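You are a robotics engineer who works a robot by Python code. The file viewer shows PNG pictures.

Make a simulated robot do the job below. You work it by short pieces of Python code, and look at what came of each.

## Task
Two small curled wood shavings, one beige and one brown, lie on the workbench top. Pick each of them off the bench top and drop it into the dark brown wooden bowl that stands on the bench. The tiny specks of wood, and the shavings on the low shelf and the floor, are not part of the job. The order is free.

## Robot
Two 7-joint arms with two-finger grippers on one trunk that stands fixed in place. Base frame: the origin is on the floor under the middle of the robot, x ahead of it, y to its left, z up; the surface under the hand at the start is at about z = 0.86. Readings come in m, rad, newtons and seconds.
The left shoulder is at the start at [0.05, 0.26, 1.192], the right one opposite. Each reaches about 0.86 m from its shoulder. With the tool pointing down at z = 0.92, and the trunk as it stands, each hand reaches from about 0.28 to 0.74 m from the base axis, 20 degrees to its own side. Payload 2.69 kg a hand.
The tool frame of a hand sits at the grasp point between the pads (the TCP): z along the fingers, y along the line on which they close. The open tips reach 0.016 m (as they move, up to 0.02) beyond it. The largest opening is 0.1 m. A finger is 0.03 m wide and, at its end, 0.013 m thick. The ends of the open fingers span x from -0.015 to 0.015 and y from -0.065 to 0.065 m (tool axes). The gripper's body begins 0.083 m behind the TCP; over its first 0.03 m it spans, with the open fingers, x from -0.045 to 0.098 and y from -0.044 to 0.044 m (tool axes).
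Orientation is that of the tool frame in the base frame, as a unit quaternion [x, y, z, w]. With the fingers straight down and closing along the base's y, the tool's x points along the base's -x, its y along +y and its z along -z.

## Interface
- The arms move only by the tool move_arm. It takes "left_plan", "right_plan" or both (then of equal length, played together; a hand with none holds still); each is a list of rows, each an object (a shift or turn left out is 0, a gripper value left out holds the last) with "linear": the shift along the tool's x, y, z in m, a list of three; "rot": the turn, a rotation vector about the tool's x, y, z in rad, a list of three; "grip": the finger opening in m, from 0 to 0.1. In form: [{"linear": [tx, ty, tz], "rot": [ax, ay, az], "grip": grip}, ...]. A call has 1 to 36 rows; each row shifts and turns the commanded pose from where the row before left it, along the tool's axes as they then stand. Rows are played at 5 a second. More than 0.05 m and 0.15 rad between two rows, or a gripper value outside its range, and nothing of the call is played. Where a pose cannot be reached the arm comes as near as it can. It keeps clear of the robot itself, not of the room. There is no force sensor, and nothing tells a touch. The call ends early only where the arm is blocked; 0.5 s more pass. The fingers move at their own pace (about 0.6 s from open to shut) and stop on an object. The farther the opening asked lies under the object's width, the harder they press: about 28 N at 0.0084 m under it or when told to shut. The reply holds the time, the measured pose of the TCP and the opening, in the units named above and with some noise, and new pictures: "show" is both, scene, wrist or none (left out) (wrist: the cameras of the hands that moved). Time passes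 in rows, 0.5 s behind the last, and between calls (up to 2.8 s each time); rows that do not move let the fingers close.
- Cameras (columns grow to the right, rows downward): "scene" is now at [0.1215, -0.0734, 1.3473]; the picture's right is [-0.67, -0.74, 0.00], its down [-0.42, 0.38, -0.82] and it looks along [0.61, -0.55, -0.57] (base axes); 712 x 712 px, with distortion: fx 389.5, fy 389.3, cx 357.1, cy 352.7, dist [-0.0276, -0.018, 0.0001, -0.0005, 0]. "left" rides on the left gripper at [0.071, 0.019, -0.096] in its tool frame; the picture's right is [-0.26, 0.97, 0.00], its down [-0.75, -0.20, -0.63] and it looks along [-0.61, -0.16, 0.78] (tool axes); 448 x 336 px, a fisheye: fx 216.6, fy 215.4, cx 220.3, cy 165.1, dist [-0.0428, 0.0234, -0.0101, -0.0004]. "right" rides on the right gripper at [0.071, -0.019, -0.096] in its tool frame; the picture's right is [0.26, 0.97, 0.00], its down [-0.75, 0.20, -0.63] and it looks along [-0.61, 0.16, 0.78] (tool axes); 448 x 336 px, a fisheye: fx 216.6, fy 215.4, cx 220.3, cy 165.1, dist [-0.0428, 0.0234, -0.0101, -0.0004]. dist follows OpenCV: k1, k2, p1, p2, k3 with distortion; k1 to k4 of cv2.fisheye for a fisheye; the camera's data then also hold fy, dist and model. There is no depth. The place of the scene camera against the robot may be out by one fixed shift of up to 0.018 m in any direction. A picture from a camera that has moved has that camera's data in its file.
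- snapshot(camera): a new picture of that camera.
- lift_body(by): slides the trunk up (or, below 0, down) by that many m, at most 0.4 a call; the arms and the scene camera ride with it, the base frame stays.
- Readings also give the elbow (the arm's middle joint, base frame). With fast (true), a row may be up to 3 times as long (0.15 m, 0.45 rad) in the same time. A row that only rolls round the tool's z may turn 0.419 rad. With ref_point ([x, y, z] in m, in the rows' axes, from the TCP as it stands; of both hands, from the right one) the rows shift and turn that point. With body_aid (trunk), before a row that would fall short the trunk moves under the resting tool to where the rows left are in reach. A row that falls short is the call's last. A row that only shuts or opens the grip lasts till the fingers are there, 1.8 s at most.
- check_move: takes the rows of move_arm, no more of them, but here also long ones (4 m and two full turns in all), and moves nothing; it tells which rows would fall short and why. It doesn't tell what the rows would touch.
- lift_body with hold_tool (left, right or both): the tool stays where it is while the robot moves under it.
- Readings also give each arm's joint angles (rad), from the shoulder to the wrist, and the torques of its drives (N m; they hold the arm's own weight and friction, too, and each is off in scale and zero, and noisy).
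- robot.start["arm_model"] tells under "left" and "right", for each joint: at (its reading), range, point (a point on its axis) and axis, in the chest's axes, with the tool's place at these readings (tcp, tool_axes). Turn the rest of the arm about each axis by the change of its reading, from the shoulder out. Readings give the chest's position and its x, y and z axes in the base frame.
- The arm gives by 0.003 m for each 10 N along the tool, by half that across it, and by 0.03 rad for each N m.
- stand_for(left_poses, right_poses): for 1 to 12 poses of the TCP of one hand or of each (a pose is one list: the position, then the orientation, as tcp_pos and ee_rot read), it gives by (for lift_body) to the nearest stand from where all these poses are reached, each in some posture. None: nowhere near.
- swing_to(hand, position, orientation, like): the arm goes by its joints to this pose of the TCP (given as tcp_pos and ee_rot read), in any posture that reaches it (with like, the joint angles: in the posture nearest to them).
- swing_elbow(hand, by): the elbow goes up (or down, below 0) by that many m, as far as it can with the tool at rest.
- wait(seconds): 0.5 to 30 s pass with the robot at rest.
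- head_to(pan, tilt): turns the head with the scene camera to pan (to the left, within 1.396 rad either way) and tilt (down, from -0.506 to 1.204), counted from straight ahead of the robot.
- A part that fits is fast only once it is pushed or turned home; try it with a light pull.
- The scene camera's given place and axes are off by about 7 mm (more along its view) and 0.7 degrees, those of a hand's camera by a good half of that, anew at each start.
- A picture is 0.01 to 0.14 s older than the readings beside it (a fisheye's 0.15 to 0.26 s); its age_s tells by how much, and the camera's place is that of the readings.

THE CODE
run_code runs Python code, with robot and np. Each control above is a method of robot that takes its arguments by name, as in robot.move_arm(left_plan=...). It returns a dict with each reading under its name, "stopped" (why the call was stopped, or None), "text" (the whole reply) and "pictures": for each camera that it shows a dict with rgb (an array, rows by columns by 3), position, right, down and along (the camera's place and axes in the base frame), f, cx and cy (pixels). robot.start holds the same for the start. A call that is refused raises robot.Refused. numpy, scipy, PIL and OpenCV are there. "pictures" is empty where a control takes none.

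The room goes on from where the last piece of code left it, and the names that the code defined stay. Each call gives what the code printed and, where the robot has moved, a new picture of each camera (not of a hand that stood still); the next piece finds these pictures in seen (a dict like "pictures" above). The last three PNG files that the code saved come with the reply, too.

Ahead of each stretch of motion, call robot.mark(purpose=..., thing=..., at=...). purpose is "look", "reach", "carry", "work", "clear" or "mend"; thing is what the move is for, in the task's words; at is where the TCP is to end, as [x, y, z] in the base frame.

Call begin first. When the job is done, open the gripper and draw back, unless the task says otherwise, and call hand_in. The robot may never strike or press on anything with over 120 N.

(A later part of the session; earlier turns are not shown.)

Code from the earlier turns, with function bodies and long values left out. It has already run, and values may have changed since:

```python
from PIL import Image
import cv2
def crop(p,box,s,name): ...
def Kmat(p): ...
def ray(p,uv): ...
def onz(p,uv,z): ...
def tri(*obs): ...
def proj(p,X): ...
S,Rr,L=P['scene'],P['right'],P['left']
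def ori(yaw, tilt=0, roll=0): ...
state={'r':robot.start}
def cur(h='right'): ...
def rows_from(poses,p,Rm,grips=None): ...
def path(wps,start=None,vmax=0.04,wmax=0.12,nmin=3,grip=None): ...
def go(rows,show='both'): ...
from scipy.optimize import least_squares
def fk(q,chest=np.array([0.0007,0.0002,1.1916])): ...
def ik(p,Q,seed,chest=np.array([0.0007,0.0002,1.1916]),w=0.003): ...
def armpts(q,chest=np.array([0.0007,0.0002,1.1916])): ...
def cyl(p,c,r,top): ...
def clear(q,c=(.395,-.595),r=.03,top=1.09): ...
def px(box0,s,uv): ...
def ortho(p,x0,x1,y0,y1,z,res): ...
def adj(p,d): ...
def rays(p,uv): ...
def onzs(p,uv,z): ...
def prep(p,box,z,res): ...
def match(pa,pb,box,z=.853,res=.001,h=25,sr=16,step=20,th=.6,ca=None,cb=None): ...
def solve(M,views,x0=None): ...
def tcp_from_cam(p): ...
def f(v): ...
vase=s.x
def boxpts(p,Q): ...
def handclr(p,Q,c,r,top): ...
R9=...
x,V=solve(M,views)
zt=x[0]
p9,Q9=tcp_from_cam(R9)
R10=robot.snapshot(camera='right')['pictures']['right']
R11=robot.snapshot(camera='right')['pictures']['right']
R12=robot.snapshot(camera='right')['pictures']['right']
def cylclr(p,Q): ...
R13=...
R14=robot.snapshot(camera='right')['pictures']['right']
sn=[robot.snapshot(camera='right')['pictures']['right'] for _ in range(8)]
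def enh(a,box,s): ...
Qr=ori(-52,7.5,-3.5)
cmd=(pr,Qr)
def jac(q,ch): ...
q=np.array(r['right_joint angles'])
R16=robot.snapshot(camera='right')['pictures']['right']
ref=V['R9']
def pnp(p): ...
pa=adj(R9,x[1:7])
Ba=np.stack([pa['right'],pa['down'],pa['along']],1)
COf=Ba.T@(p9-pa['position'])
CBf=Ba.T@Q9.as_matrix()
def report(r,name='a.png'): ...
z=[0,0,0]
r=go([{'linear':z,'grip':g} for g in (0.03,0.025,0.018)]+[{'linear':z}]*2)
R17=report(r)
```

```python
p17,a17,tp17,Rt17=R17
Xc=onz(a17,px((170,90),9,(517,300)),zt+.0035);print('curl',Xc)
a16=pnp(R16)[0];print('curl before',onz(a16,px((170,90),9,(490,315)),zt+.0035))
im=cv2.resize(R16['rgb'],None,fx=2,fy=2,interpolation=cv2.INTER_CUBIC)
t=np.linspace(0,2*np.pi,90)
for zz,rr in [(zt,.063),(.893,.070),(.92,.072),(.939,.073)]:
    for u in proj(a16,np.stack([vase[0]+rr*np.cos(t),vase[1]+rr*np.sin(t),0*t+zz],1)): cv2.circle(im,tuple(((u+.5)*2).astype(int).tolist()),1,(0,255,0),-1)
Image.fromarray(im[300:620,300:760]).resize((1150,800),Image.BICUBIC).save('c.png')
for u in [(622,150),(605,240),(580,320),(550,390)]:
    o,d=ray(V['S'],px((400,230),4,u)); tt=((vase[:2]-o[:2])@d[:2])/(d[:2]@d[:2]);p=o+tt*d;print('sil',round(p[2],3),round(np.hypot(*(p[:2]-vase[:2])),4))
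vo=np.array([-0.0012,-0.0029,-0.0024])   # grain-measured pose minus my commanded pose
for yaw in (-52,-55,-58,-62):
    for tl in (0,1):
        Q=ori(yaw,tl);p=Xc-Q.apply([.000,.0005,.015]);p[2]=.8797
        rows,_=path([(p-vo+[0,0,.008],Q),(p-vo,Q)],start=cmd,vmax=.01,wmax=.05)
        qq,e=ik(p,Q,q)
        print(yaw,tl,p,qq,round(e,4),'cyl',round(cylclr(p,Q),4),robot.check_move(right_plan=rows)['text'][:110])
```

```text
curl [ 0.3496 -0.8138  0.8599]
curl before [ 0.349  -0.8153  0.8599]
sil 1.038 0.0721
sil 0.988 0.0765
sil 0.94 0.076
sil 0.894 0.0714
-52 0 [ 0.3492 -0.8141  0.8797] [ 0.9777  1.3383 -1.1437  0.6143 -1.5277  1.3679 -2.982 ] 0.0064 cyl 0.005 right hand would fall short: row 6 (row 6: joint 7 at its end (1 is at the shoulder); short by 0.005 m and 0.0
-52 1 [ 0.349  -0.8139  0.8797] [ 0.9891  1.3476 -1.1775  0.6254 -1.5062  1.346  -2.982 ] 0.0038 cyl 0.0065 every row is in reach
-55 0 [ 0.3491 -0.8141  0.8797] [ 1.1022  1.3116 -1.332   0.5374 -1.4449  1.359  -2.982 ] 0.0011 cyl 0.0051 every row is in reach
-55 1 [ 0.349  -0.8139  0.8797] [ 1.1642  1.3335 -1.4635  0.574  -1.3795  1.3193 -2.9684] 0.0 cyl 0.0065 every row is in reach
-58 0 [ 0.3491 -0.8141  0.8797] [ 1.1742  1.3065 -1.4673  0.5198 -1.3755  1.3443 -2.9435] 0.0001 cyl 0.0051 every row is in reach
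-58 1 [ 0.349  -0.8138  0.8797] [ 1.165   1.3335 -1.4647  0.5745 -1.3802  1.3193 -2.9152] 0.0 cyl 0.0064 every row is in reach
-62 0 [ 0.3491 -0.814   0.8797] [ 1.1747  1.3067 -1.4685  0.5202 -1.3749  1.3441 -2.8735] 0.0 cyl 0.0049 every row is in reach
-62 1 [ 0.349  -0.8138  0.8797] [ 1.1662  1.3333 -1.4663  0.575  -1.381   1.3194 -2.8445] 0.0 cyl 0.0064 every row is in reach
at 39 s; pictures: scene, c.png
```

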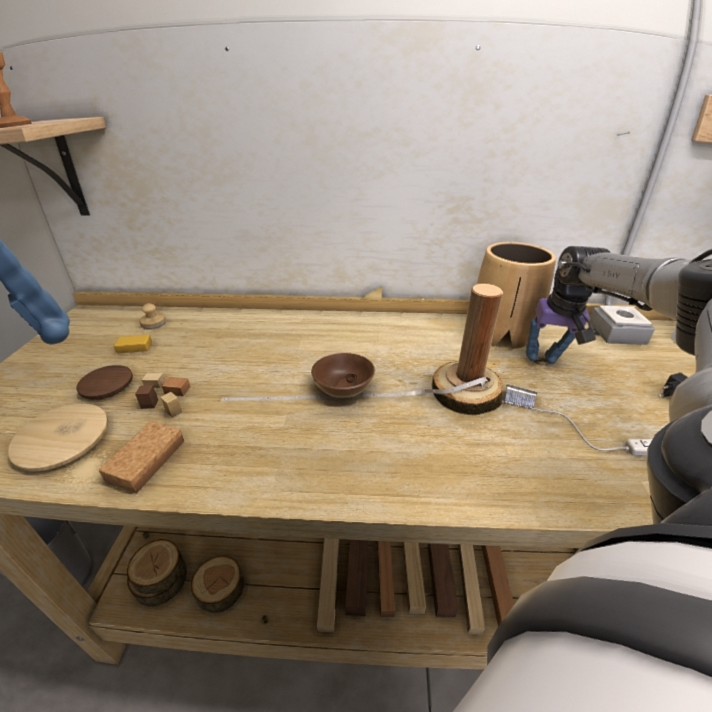

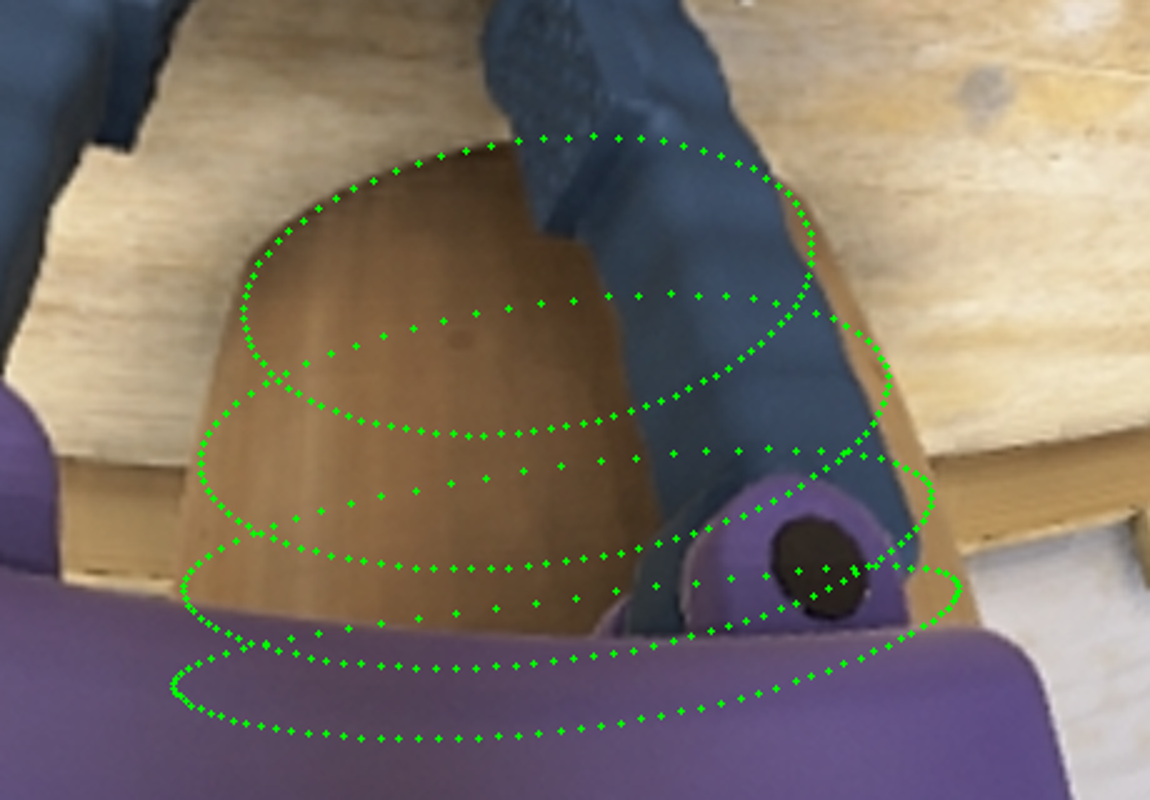

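```python
Qv=ori(-57,1.0)
Xc=np.array([0.3493,-0.8145,0.8599])
pv=Xc-Qv.apply([.000,.0005,.015]);pv[2]=0.8742;pv=pv-vo;print(pv)
pp=[(np.r_[cmd[0][:2],0.887],Qr),(np.r_[(cmd[0][:2]+pv[:2])/2,0.892],ori(-54.5,4.5,-1.75)),(np.r_[pv[:2],0.891],ori(-56.5,2,-.3)),(np.r_[pv[:2],0.887],Qv),(np.r_[pv[:2],0.882],Qv),(pv,Qv),(pv,Qv),(pv,Qv)]
rows=rows_from(pp,*cmd,[0.036]+[None]*7)
ck=robot.check_move(right_plan=rows)['text'];print(ck)
if 'every row' in ck:
    robot.mark(purpose='mend',thing='beige wood shaving',at=(pv+vo).tolist())
    r=go(rows);cmd=(pv,Qv)
    print(r['right_joint angles'])
    R18=report(r)
    print('pitch',np.degrees(-R18[3][2,0]))
    crop(robot.snapshot(camera='scene')['pictures']['scene'],(490,230,630,390),7,'b.png')
```

```text
[ 0.3499 -0.8117  0.8766]
every row is in reach
None [0.3482, -0.8133, 0.8794] [0.476, 0.88, -0.005, 0.01] 0.0357 elbow [0.1412, -0.5748, 1.1569] chest [-0.0004, 0.001, 1.1953] t 40.4
[1.169, 1.323, -1.491, 0.56, -1.36, 1.307, -2.943]
333 0.75 tcp [ 0.3491 -0.815   0.8803] roll -0.0 tips [8.7, 8.7] [5.58, 6.5, 2.42, -0.89, 0.23, 0.27, 0.07]
pitch 1.4344750681544798
at 40 s; pictures: scene, right, a.png, b.png
```

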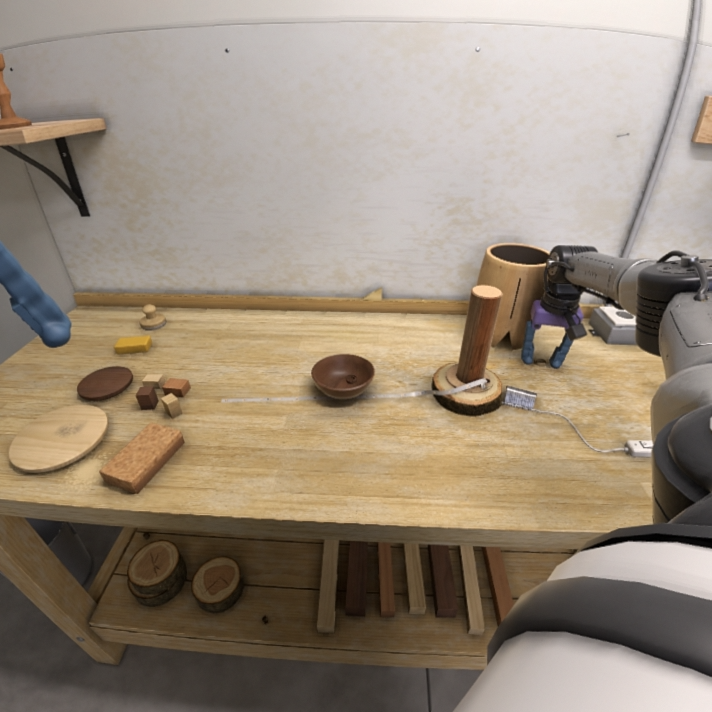

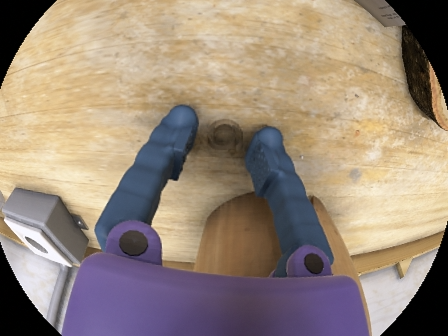

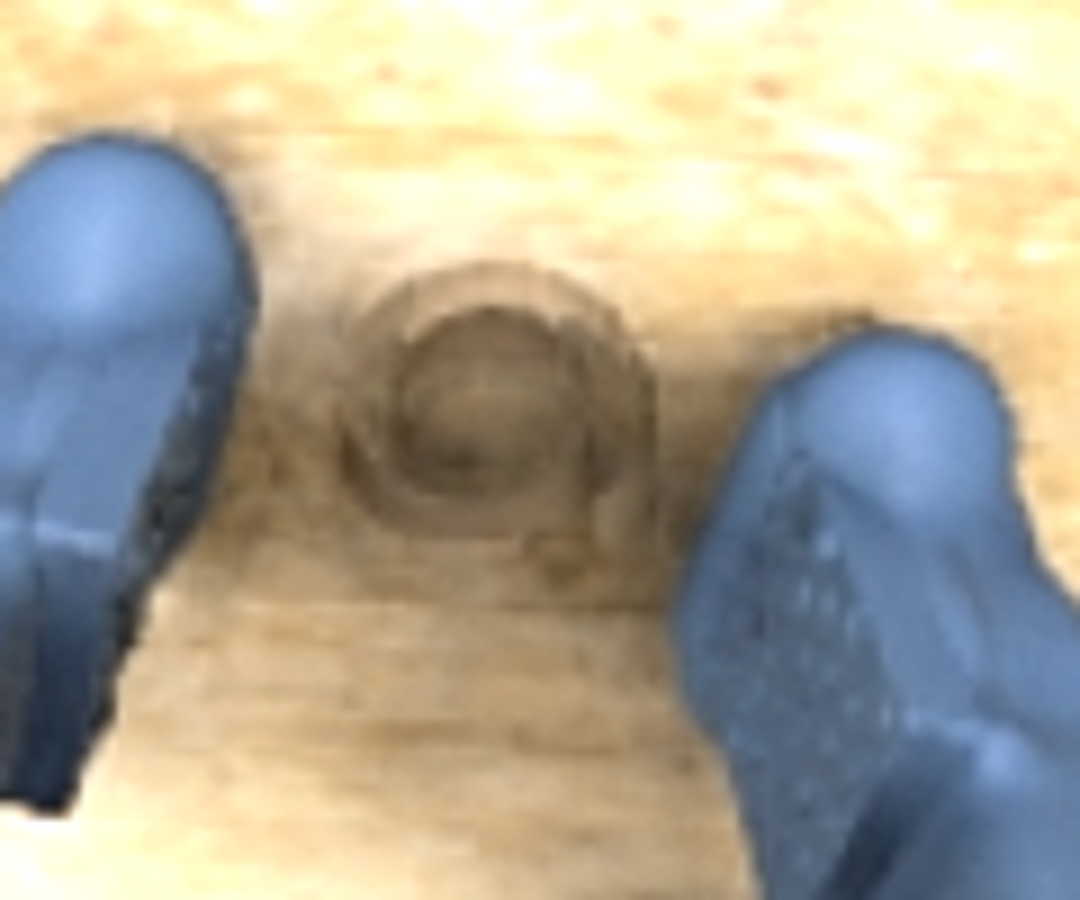

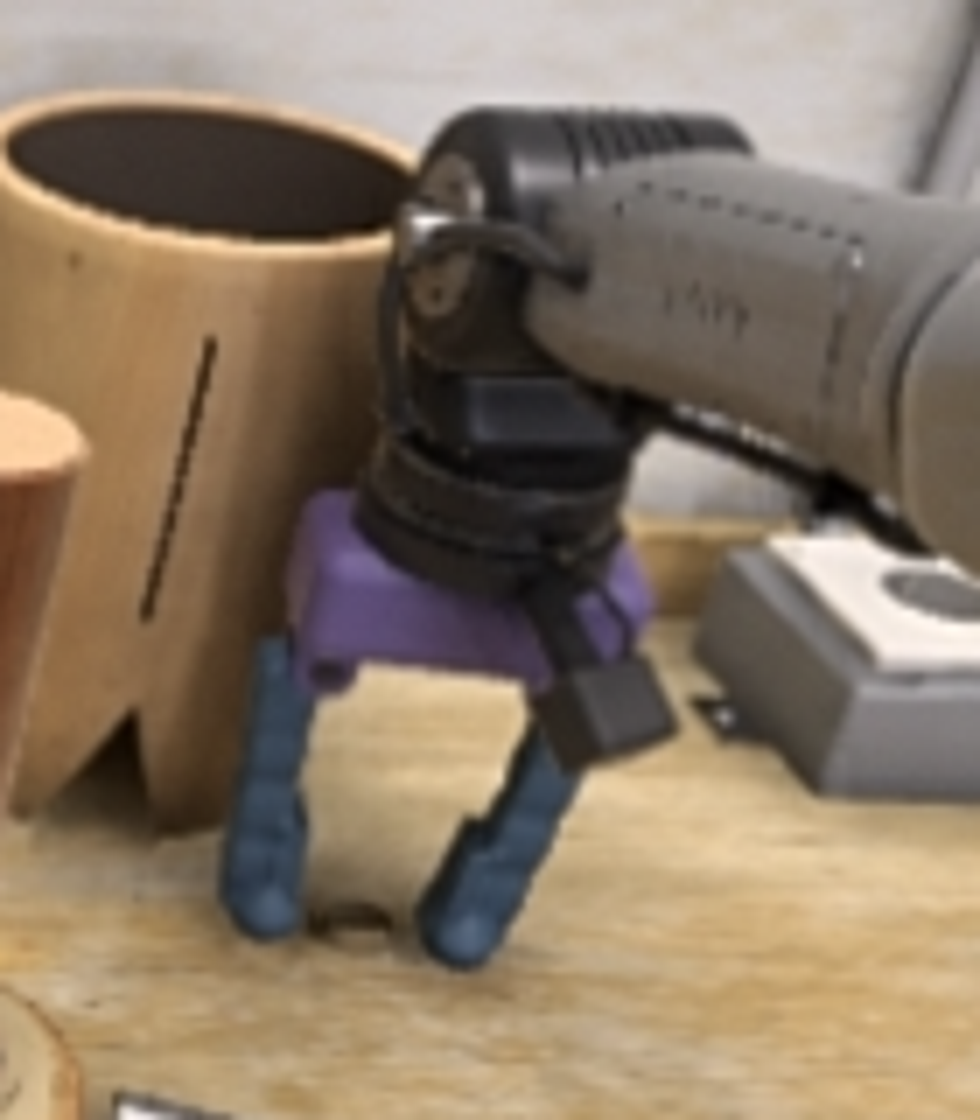

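```python
xv=Qv.as_matrix()[:,0].copy();xv[2]=0;yv=Qv.as_matrix()[:,1].copy()
Qv2=ori(-58,0.6)
sh=-0.001*xv-0.014*yv
pv2=pv+sh
pp=[(pv+[0,0,.0066],Qv),(pv+[0,0,.0066]+sh*.3,Qv),(pv+[0,0,.0066]+sh*.7,Qv2),(pv2+[0,0,.0066],Qv2),(pv2+[0,0,.0066],Qv2),(pv2,Qv2),(pv2,Qv2),(pv2,Qv2)]
rows=rows_from(pp,*cmd,[None,None,None,0.028,None,None,None,None])
ck=robot.check_move(right_plan=rows)['text'];print(ck,cylclr(pv2+vo,Qv2))
if 'every row' in ck:
    robot.mark(purpose='mend',thing='beige wood shaving',at=(pv2+vo).tolist())
    r=go(rows);cmd=(pv2,Qv2)
    print(r['right_joint angles'])
    R19=report(r)
    print('pitch',np.degrees(-R19[3][2,0]))
```

```text
every row is in reach 0.01308015534608055
None [0.337, -0.8226, 0.8824] [0.485, 0.875, 0.002, 0.01] 0.0271 elbow [0.1428, -0.5762, 1.1541] chest [-0.0012, 0.0017, 1.1947] t 42.1
[1.157, 1.319, -1.477, 0.501, -1.335, 1.323, -2.985]
317 1.26 tcp [ 0.3397 -0.8216  0.8822] roll 0.9 tips [10.3, 11.1] [3.24, 6.99, 1.11, -0.77, -0.2, 0.31, 0.04]
pitch 0.8900777772342762
at 45 s; pictures: scene, right, a.png, b.png
```

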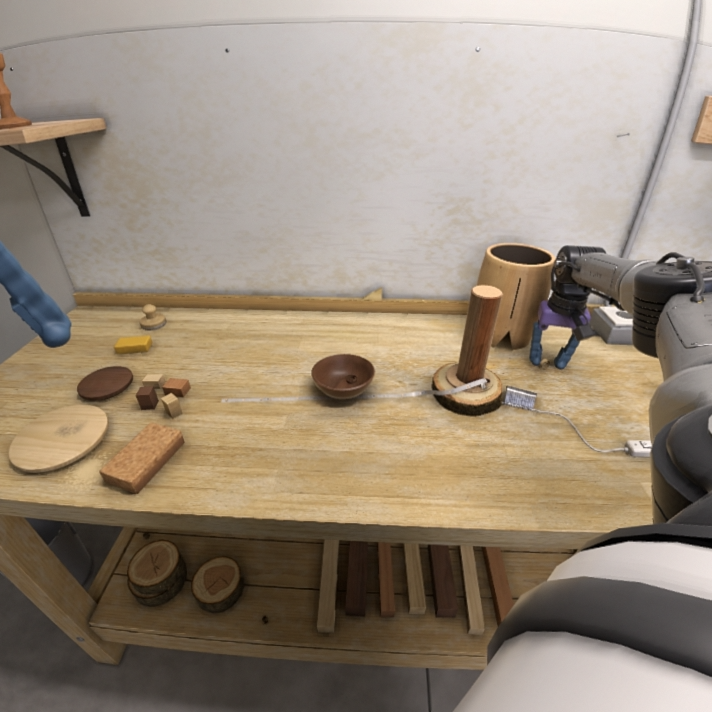

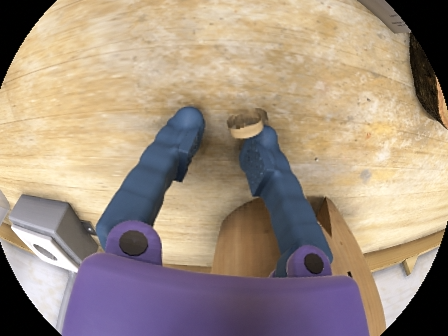

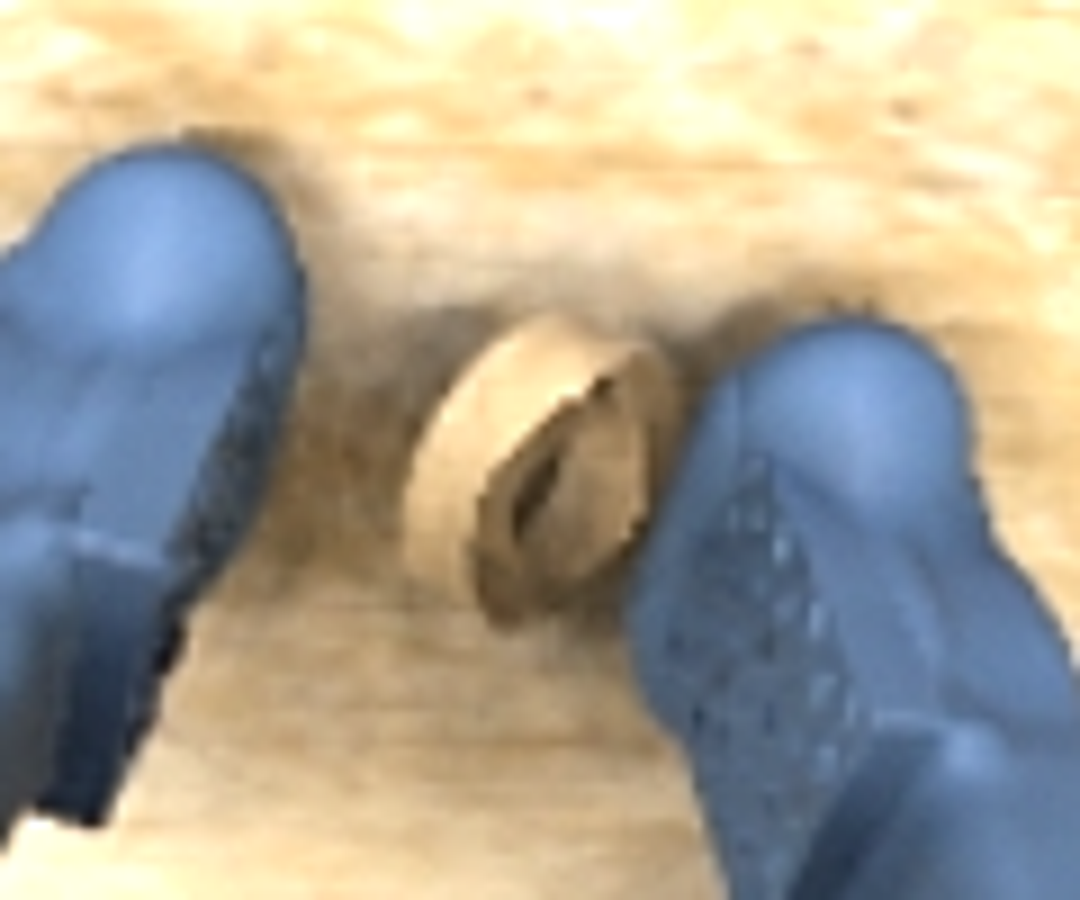

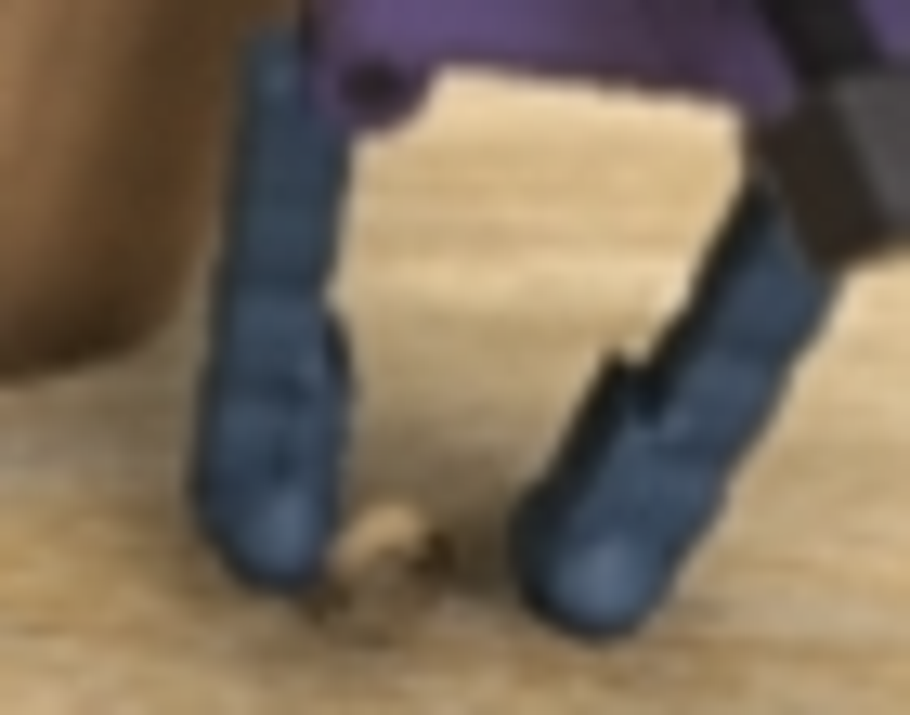

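```python
crop(seen['right'],(170,70,320,190),7,'c.png')
r=robot.wait(seconds=1.0);state['r']=r
print(r['time'],r['right_tcp_pos'],r['right_width'])
R20=report(r)
Image.fromarray(R20[0]['rgb']).resize((1120,840),Image.BICUBIC).save('a.png')
```

```text
45.8 [0.3374, -0.8218, 0.8799] 0.0271
305 1.01 tcp [ 0.3381 -0.8227  0.8798] roll 0.16 tips [8.2, 8.3] [5.67, 7.79, 1.92, -1.62, -0.05, -0.03, 0.04]
at 46 s; pictures: scene, c.png, b.png, a.png
```

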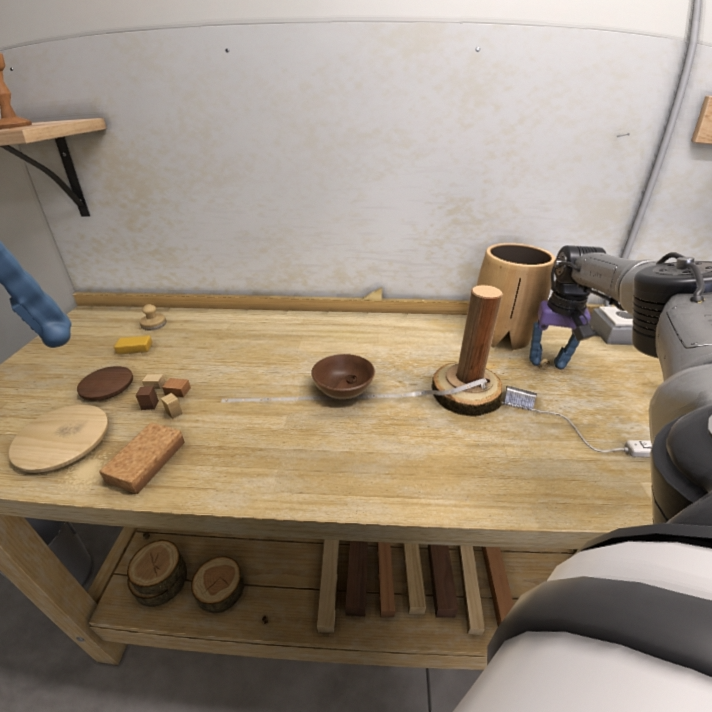

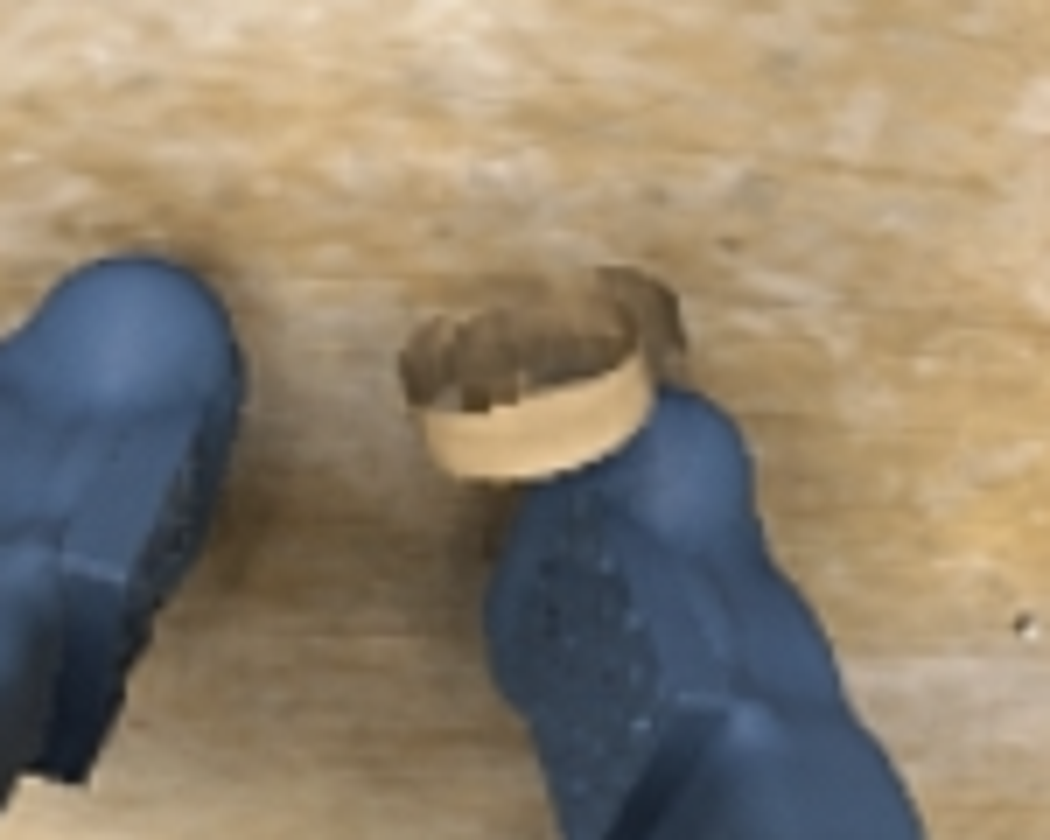

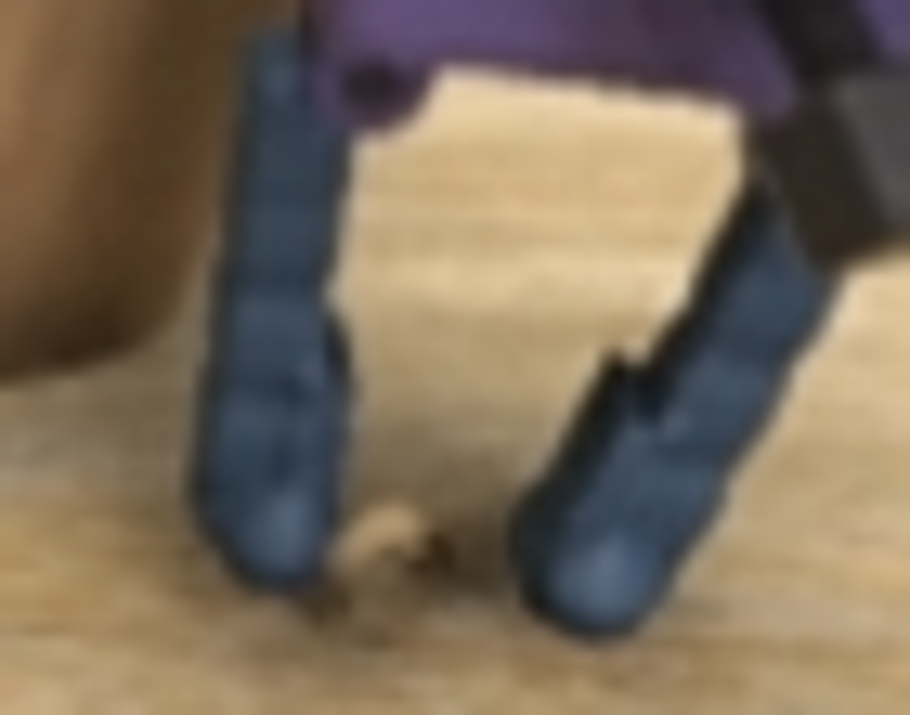

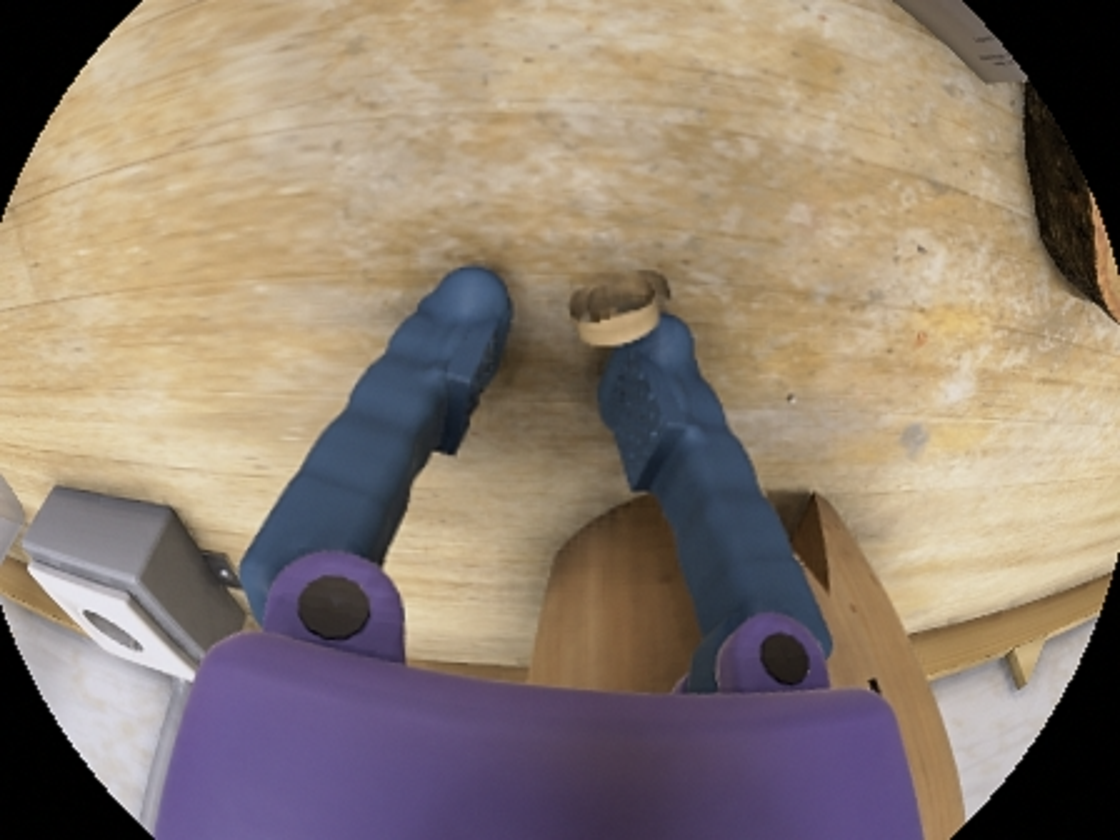

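```python
p20,a20,tp20,Rt20=R20
def avg(cam,n=8): return np.mean([robot.snapshot(camera=cam)['pictures'][cam]['rgb'].astype(float) for _ in range(n)],0)
H20=avg('right');S20p=robot.snapshot(camera='scene')['pictures']['scene'];S20=avg('scene')
def big(a,box,s,g=1.):
    c=np.clip(a[box[1]:box[3],box[0]:box[2]].astype(np.float32)*g,0,255)
    return cv2.resize(c,None,fx=s,fy=s,interpolation=cv2.INTER_LANCZOS4).clip(0,255).astype(np.uint8)
Image.fromarray(big(H20,(218,100,284,155),16,1.15)).save('a.png')
Image.fromarray(big(S20,(526,350,562,376),28,1.4)).save('b.png')
```

```text
at 46 s; pictures: a.png, b.png
```

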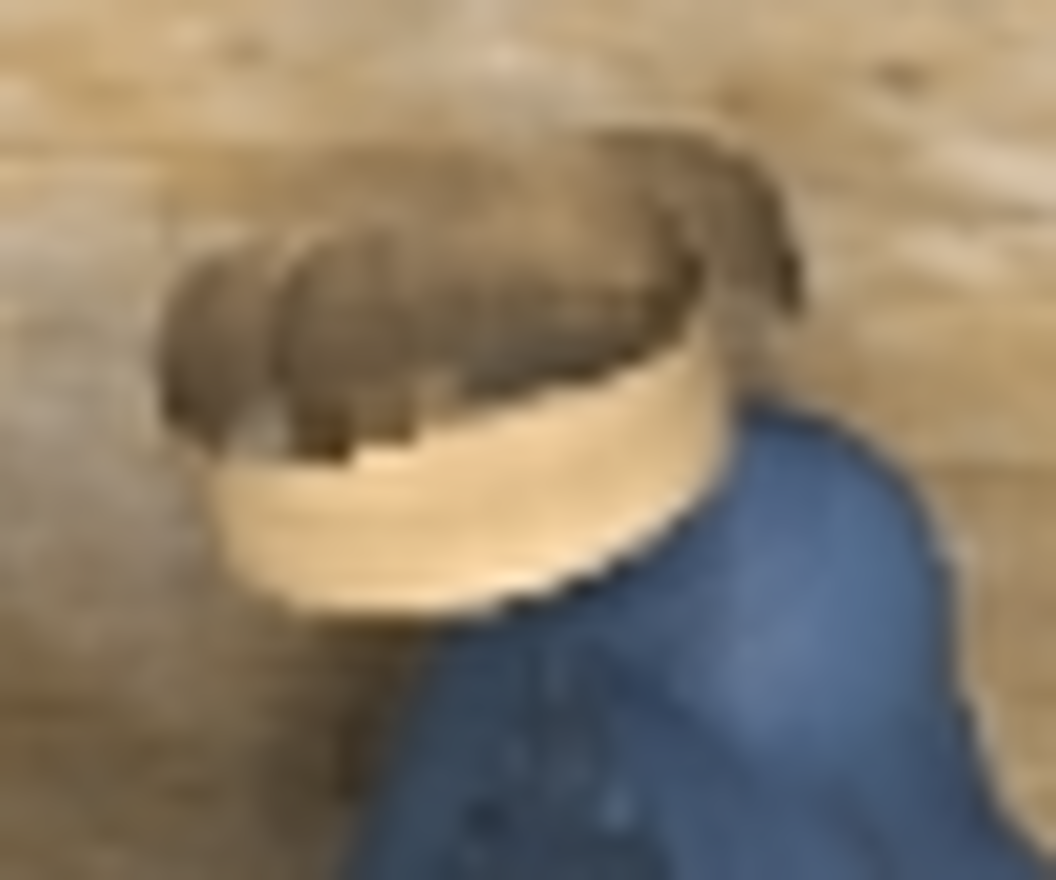

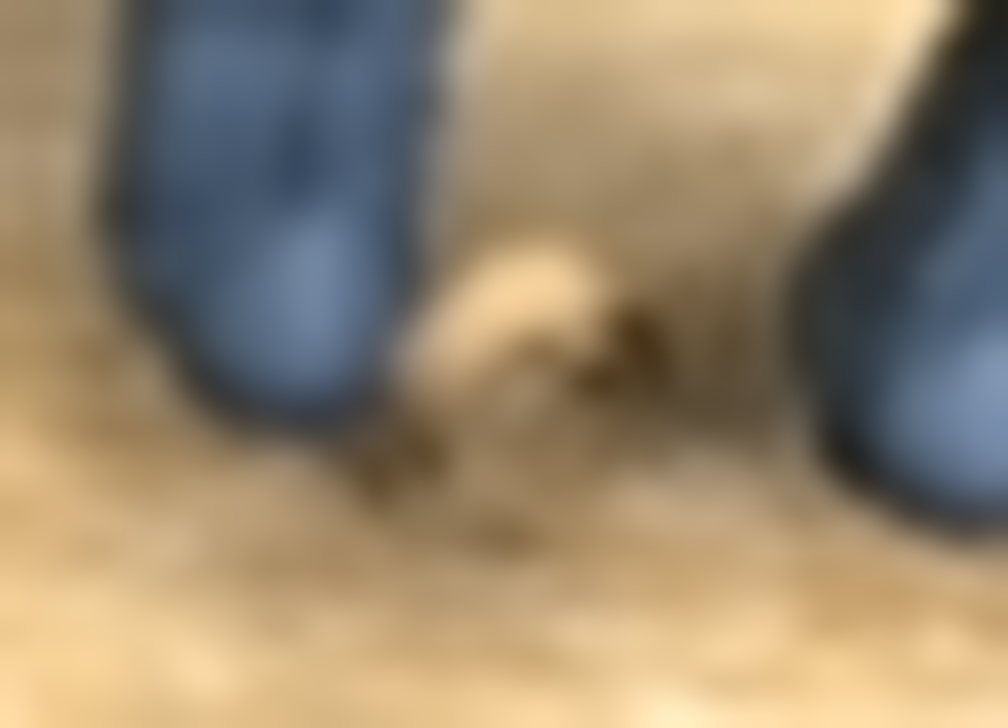

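```python
near=[px((218,100),16,u) for u in [(160,370),(175,425),(220,455),(330,460),(450,420),(570,385),(660,350),(700,300),(200,270)]]
far=[px((218,100),16,u) for u in [(225,560),(300,610),(420,615),(520,600),(620,555),(700,500),(735,440)]]
# scene camera, tied to the bench by the start picture
Sa=dict(V['S']); 
Hs,_=cv2.estimateAffinePartial2D(*[np.float32(k) for k in ([[0,0],[1,0],[0,1]],[[0,0],[1,0],[0,1]])])
g0=cv2.cvtColor(S['rgb'],cv2.COLOR_RGB2GRAY).astype(np.float32);g1=cv2.cvtColor(S20.astype(np.uint8),cv2.COLOR_RGB2GRAY).astype(np.float32)
wm=np.eye(2,3,dtype=np.float32)
cc,wm=cv2.findTransformECC(g0[375:425,470:580],g1[375:425,470:580],wm,cv2.MOTION_TRANSLATION);dS=wm[:,2];print('scene shift',dS)
def ring(v,side,n=120):
    c=np.array([v[0],v[1],zt+v[2]]);ax=np.array([np.cos(v[3])*np.cos(v[4]),np.sin(v[3])*np.cos(v[4]),np.sin(v[4])])
    e1=np.cross([0,0,1],ax);e1/=np.linalg.norm(e1);e2=np.cross(ax,e1);t=np.linspace(0,2*np.pi,n)
    return c+side*v[6]/2*ax+v[5]*(np.outer(np.cos(t),e1)+np.outer(np.sin(t),e2))
def res(v,fixlean=None):
    o=[]
    for pts,side in ((near,1),(far,-1)):
        U=proj(a20,ring(v,side,400))
        o+=[np.min(np.linalg.norm(U-np.array(p_),axis=1)) for p_ in pts]
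    o+=[(v[2]-.0115)/.001,(v[6]-.007)/.0005]
    if fixlean is not None:o.append((v[4]-fixlean)*200)
    return np.array(o)
for fl in (None,0,.2,-.2):
    s=least_squares(res,[.340,-.803,.0115,np.radians(150),0,.0105,.007],x_scale=[.001,.001,.001,.1,.1,.001,.001],args=(fl,))
    v=s.x;c=np.array([v[0],v[1],zt+v[2]])
    print(fl,v[:3],'axis az',round(np.degrees(v[3]),1),'lean',round(np.degrees(v[4]),1),v[5:],'rms',round(np.sqrt(np.mean(s.fun**2)),2),'tool',Rt20.T@(c-tp20))
    if fl is None: vb=v
    if fl==0: v0=v
ims=[]
for cam,img,box,sc,dd in ((a20,H20,(218,100,284,155),9,0),(Sa,S20,(526,350,562,376),19,dS)):
    im=big(img,box,sc,1.2)
    for v,col in ((v0,(0,255,0)),):
        for side in (1,-1):
            for u in proj(cam,ring(v,side,50))+dd: cv2.circle(im,tuple(((u-box[:2]+.5)*sc).astype(int).tolist()),1,col,-1)
    ims.append(im[:494])
Image.fromarray(np.hstack(ims)).save('a.png')
```

```text
scene shift [-0.398   1.2843]
None [ 0.3369 -0.8032  0.0115] axis az 155.9 lean 0.3 [0.0106 0.0069] rms 0.47 tool [0.0173 0.0093 0.0117]
0 [ 0.337  -0.8033  0.0115] axis az 155.3 lean 0.0 [0.0106 0.0069] rms 0.46 tool [0.0171 0.0093 0.0117]
0.2 [ 0.3358 -0.8023  0.0116] axis az 158.2 lean 11.4 [0.0105 0.0074] rms 0.91 tool [0.0186 0.0089 0.0116]
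-0.2 [ 0.338  -0.8047  0.0114] axis az 150.6 lean -11.3 [0.0108 0.0066] rms 1.05 tool [0.0154 0.0094 0.0118]
at 46 s; pictures: a.png
```

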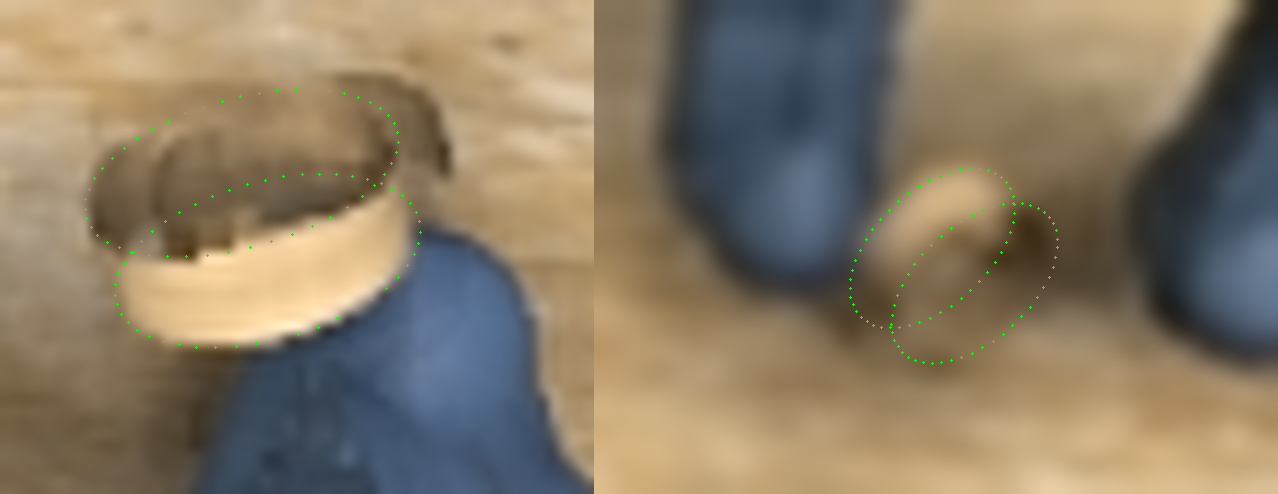

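```python
cc_=np.array([v0[0],v0[1],zt+v0[2]])
print('cmd in grain frame',cmd[0]+vo,'actual',tp20)
Qf=ori(-114,0)
pf=cc_-Qf.apply([.001,.0005,.012]);pf[2]=0.881;pf=pf-vo
away=np.array([np.cos(np.radians(155)),np.sin(np.radians(155)),0])
b0=cmd[0].copy();b1=b0-0.0012*away
def at(p,zz): return np.r_[p[:2],zz]
pp=[(at(b0,.8825),Qv2),(at(b1,.890),Qv2),(at(b1,.903),Qv2),(at(b1,.917),Qv2)]
n=8
for i in range(1,n+1):
    s_=i/n;u=min(1,s_*1.8)
    pp.append((at(b1+(pf-b1)*u+0.006*np.sin(np.pi*s_)*away,.917+.012*np.sin(np.pi*(.15+.7*s_))),ori(-58-56*s_,0.6*(1-s_))))
pp+=[(at(pf,zz),Qf) for zz in (.912,.900,.890,pf[2],pf[2],pf[2])]
g=[None]*len(pp);g[5]=0.036
rows=rows_from(pp,*cmd,g)
print([round(cylclr(p+vo,Q),3) for p,Q in pp],[round(handclr(p+vo,Q,(.397,-.609),.03,1.08),3) for p,Q in pp[-3:]])
ck=robot.check_move(right_plan=rows)['text'];print(ck)
```

```text
cmd in grain frame [ 0.3375 -0.823   0.8742] actual [ 0.3381 -0.8227  0.8798]
[np.float64(0.013), np.float64(0.012), np.float64(0.012), np.float64(0.012), np.float64(0.013), np.float64(0.015), np.float64(0.017), np.float64(0.019), np.float64(0.02), np.float64(0.02), np.float64(0.021), np.float64(0.02), np.float64(0.02), np.float64(0.02), np.float64(0.02), np.float64(0.02), np.float64(0.02), np.float64(0.02)] [np.float64(0.077), np.float64(0.077), np.float64(0.077)]
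every row is in reach
at 46 s; pictures: scene
```

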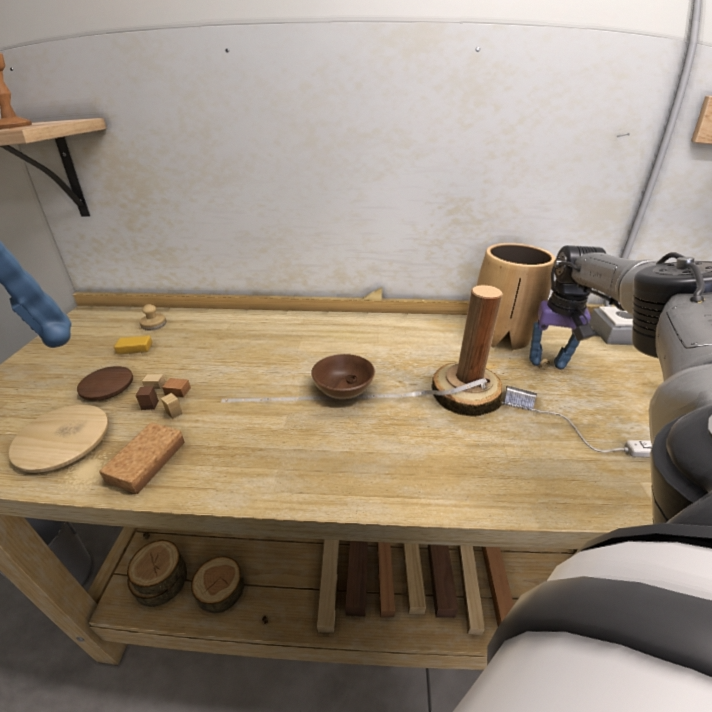

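```python
robot.mark(purpose='mend',thing='beige wood shaving',at=(pf+vo).tolist())
r=go(rows);cmd=(pf,Qf)
print(r['right_joint angles'])
R21=report(r)
p21,a21,tp21,Rt21=R21
print('curl in tool',Rt21.T@(cc_-tp21))
im=big(p21['rgb'],(170,90,290,190),9,1.4)
for side in (1,-1):
    for u in proj(a21,ring(v0,side,50)): cv2.circle(im,tuple(((u-[170,90]+.5)*9).astype(int).tolist()),1,(0,255,0),-1)
Image.fromarray(im).save('a.png')
```

```text
None [0.3363, -0.8039, 0.8834] [0.838, 0.545, 0.0, -0.001] 0.0355 elbow [0.1184, -0.5829, 1.1661] chest [0.0001, -0.0008, 1.1933] t 49.5
[1.145, 1.4, -1.468, 0.695, -1.37, 1.318, -1.888]
111 0.96 tcp [ 0.3388 -0.805   0.8841] roll -0.25 tips [12.7, 12.5] [7.49, 8.12, 4.43, -1.62, 0.05, 0.11, 0.03]
curl in tool [ 0.0009 -0.0023  0.0162]
at 50 s; pictures: scene, right, b.png, a.png
```

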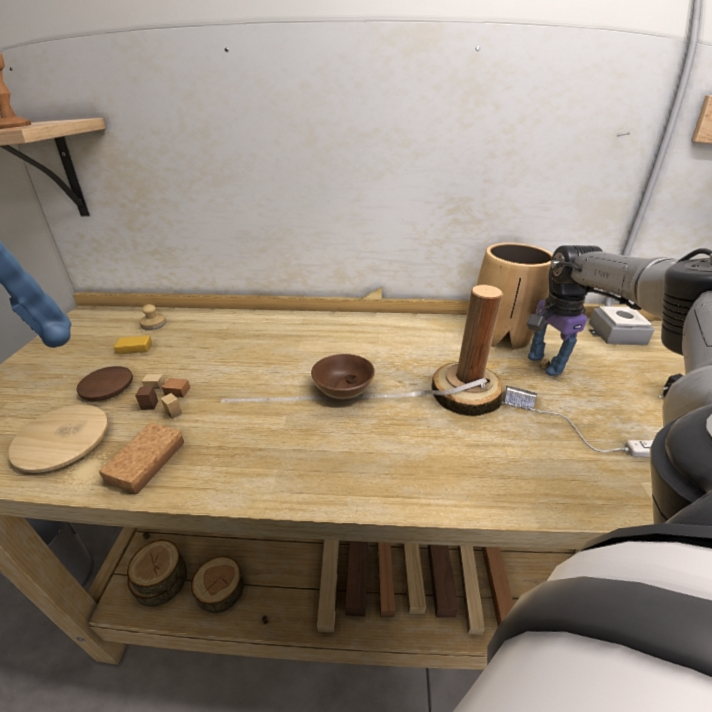

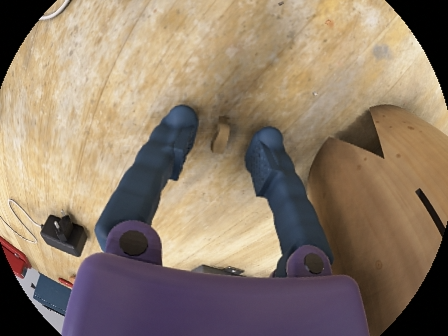

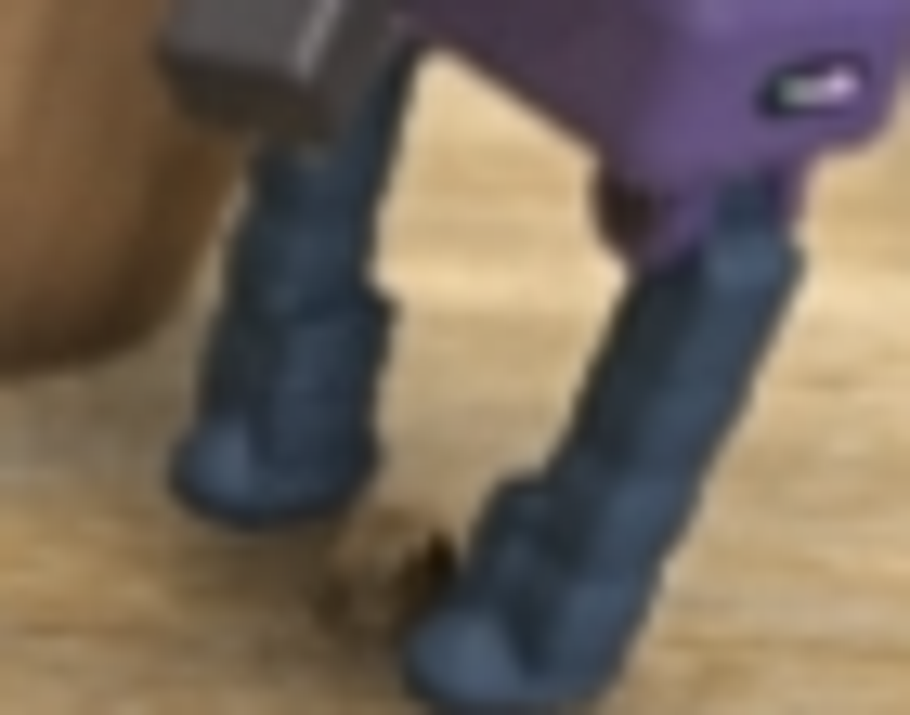

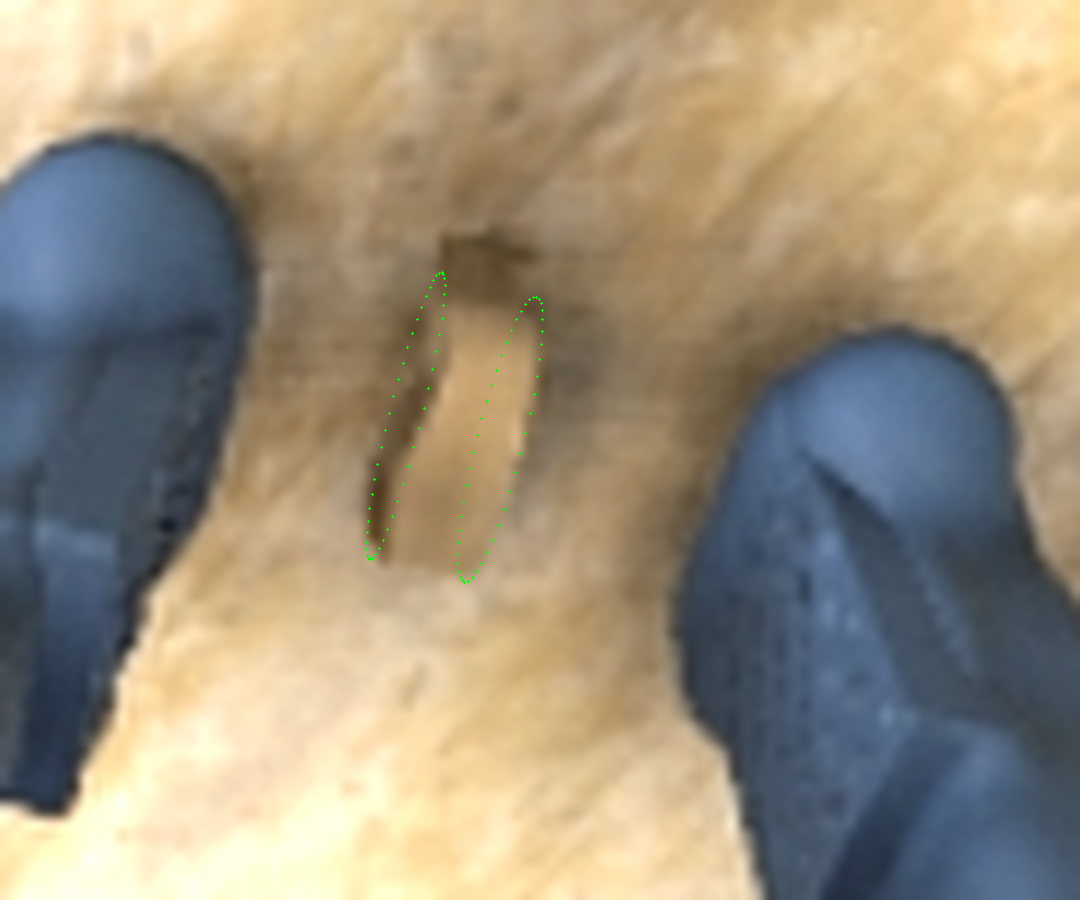

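```python
d=np.array([0,-0.0026,0.0035])
z=[0,0,0]
rows=[{'linear':d.tolist(),'grip':0.024},{'linear':z,'grip':0.016},{'linear':z,'grip':0.010},{'linear':z,'grip':0.002},{'linear':z},{'linear':z}]
r=go(rows);cmd=(cmd[0]+Qf.apply(d),Qf)
R22=report(r)
```

```text
None [0.3349, -0.8019, 0.8787] [0.838, 0.545, -0.001, -0.001] 0.0072 elbow [0.1167, -0.5812, 1.1623] chest [0.0001, -0.0008, 1.1933] t 51.3
100 1.22 tcp [ 0.3367 -0.803   0.8795] roll -0.27 tips [8.1, 8.0] [7.28, 9.0, 4.25, -1.57, 0.19, 0.11, 0.09]
at 51 s; pictures: scene, right, a.png, b.png
```

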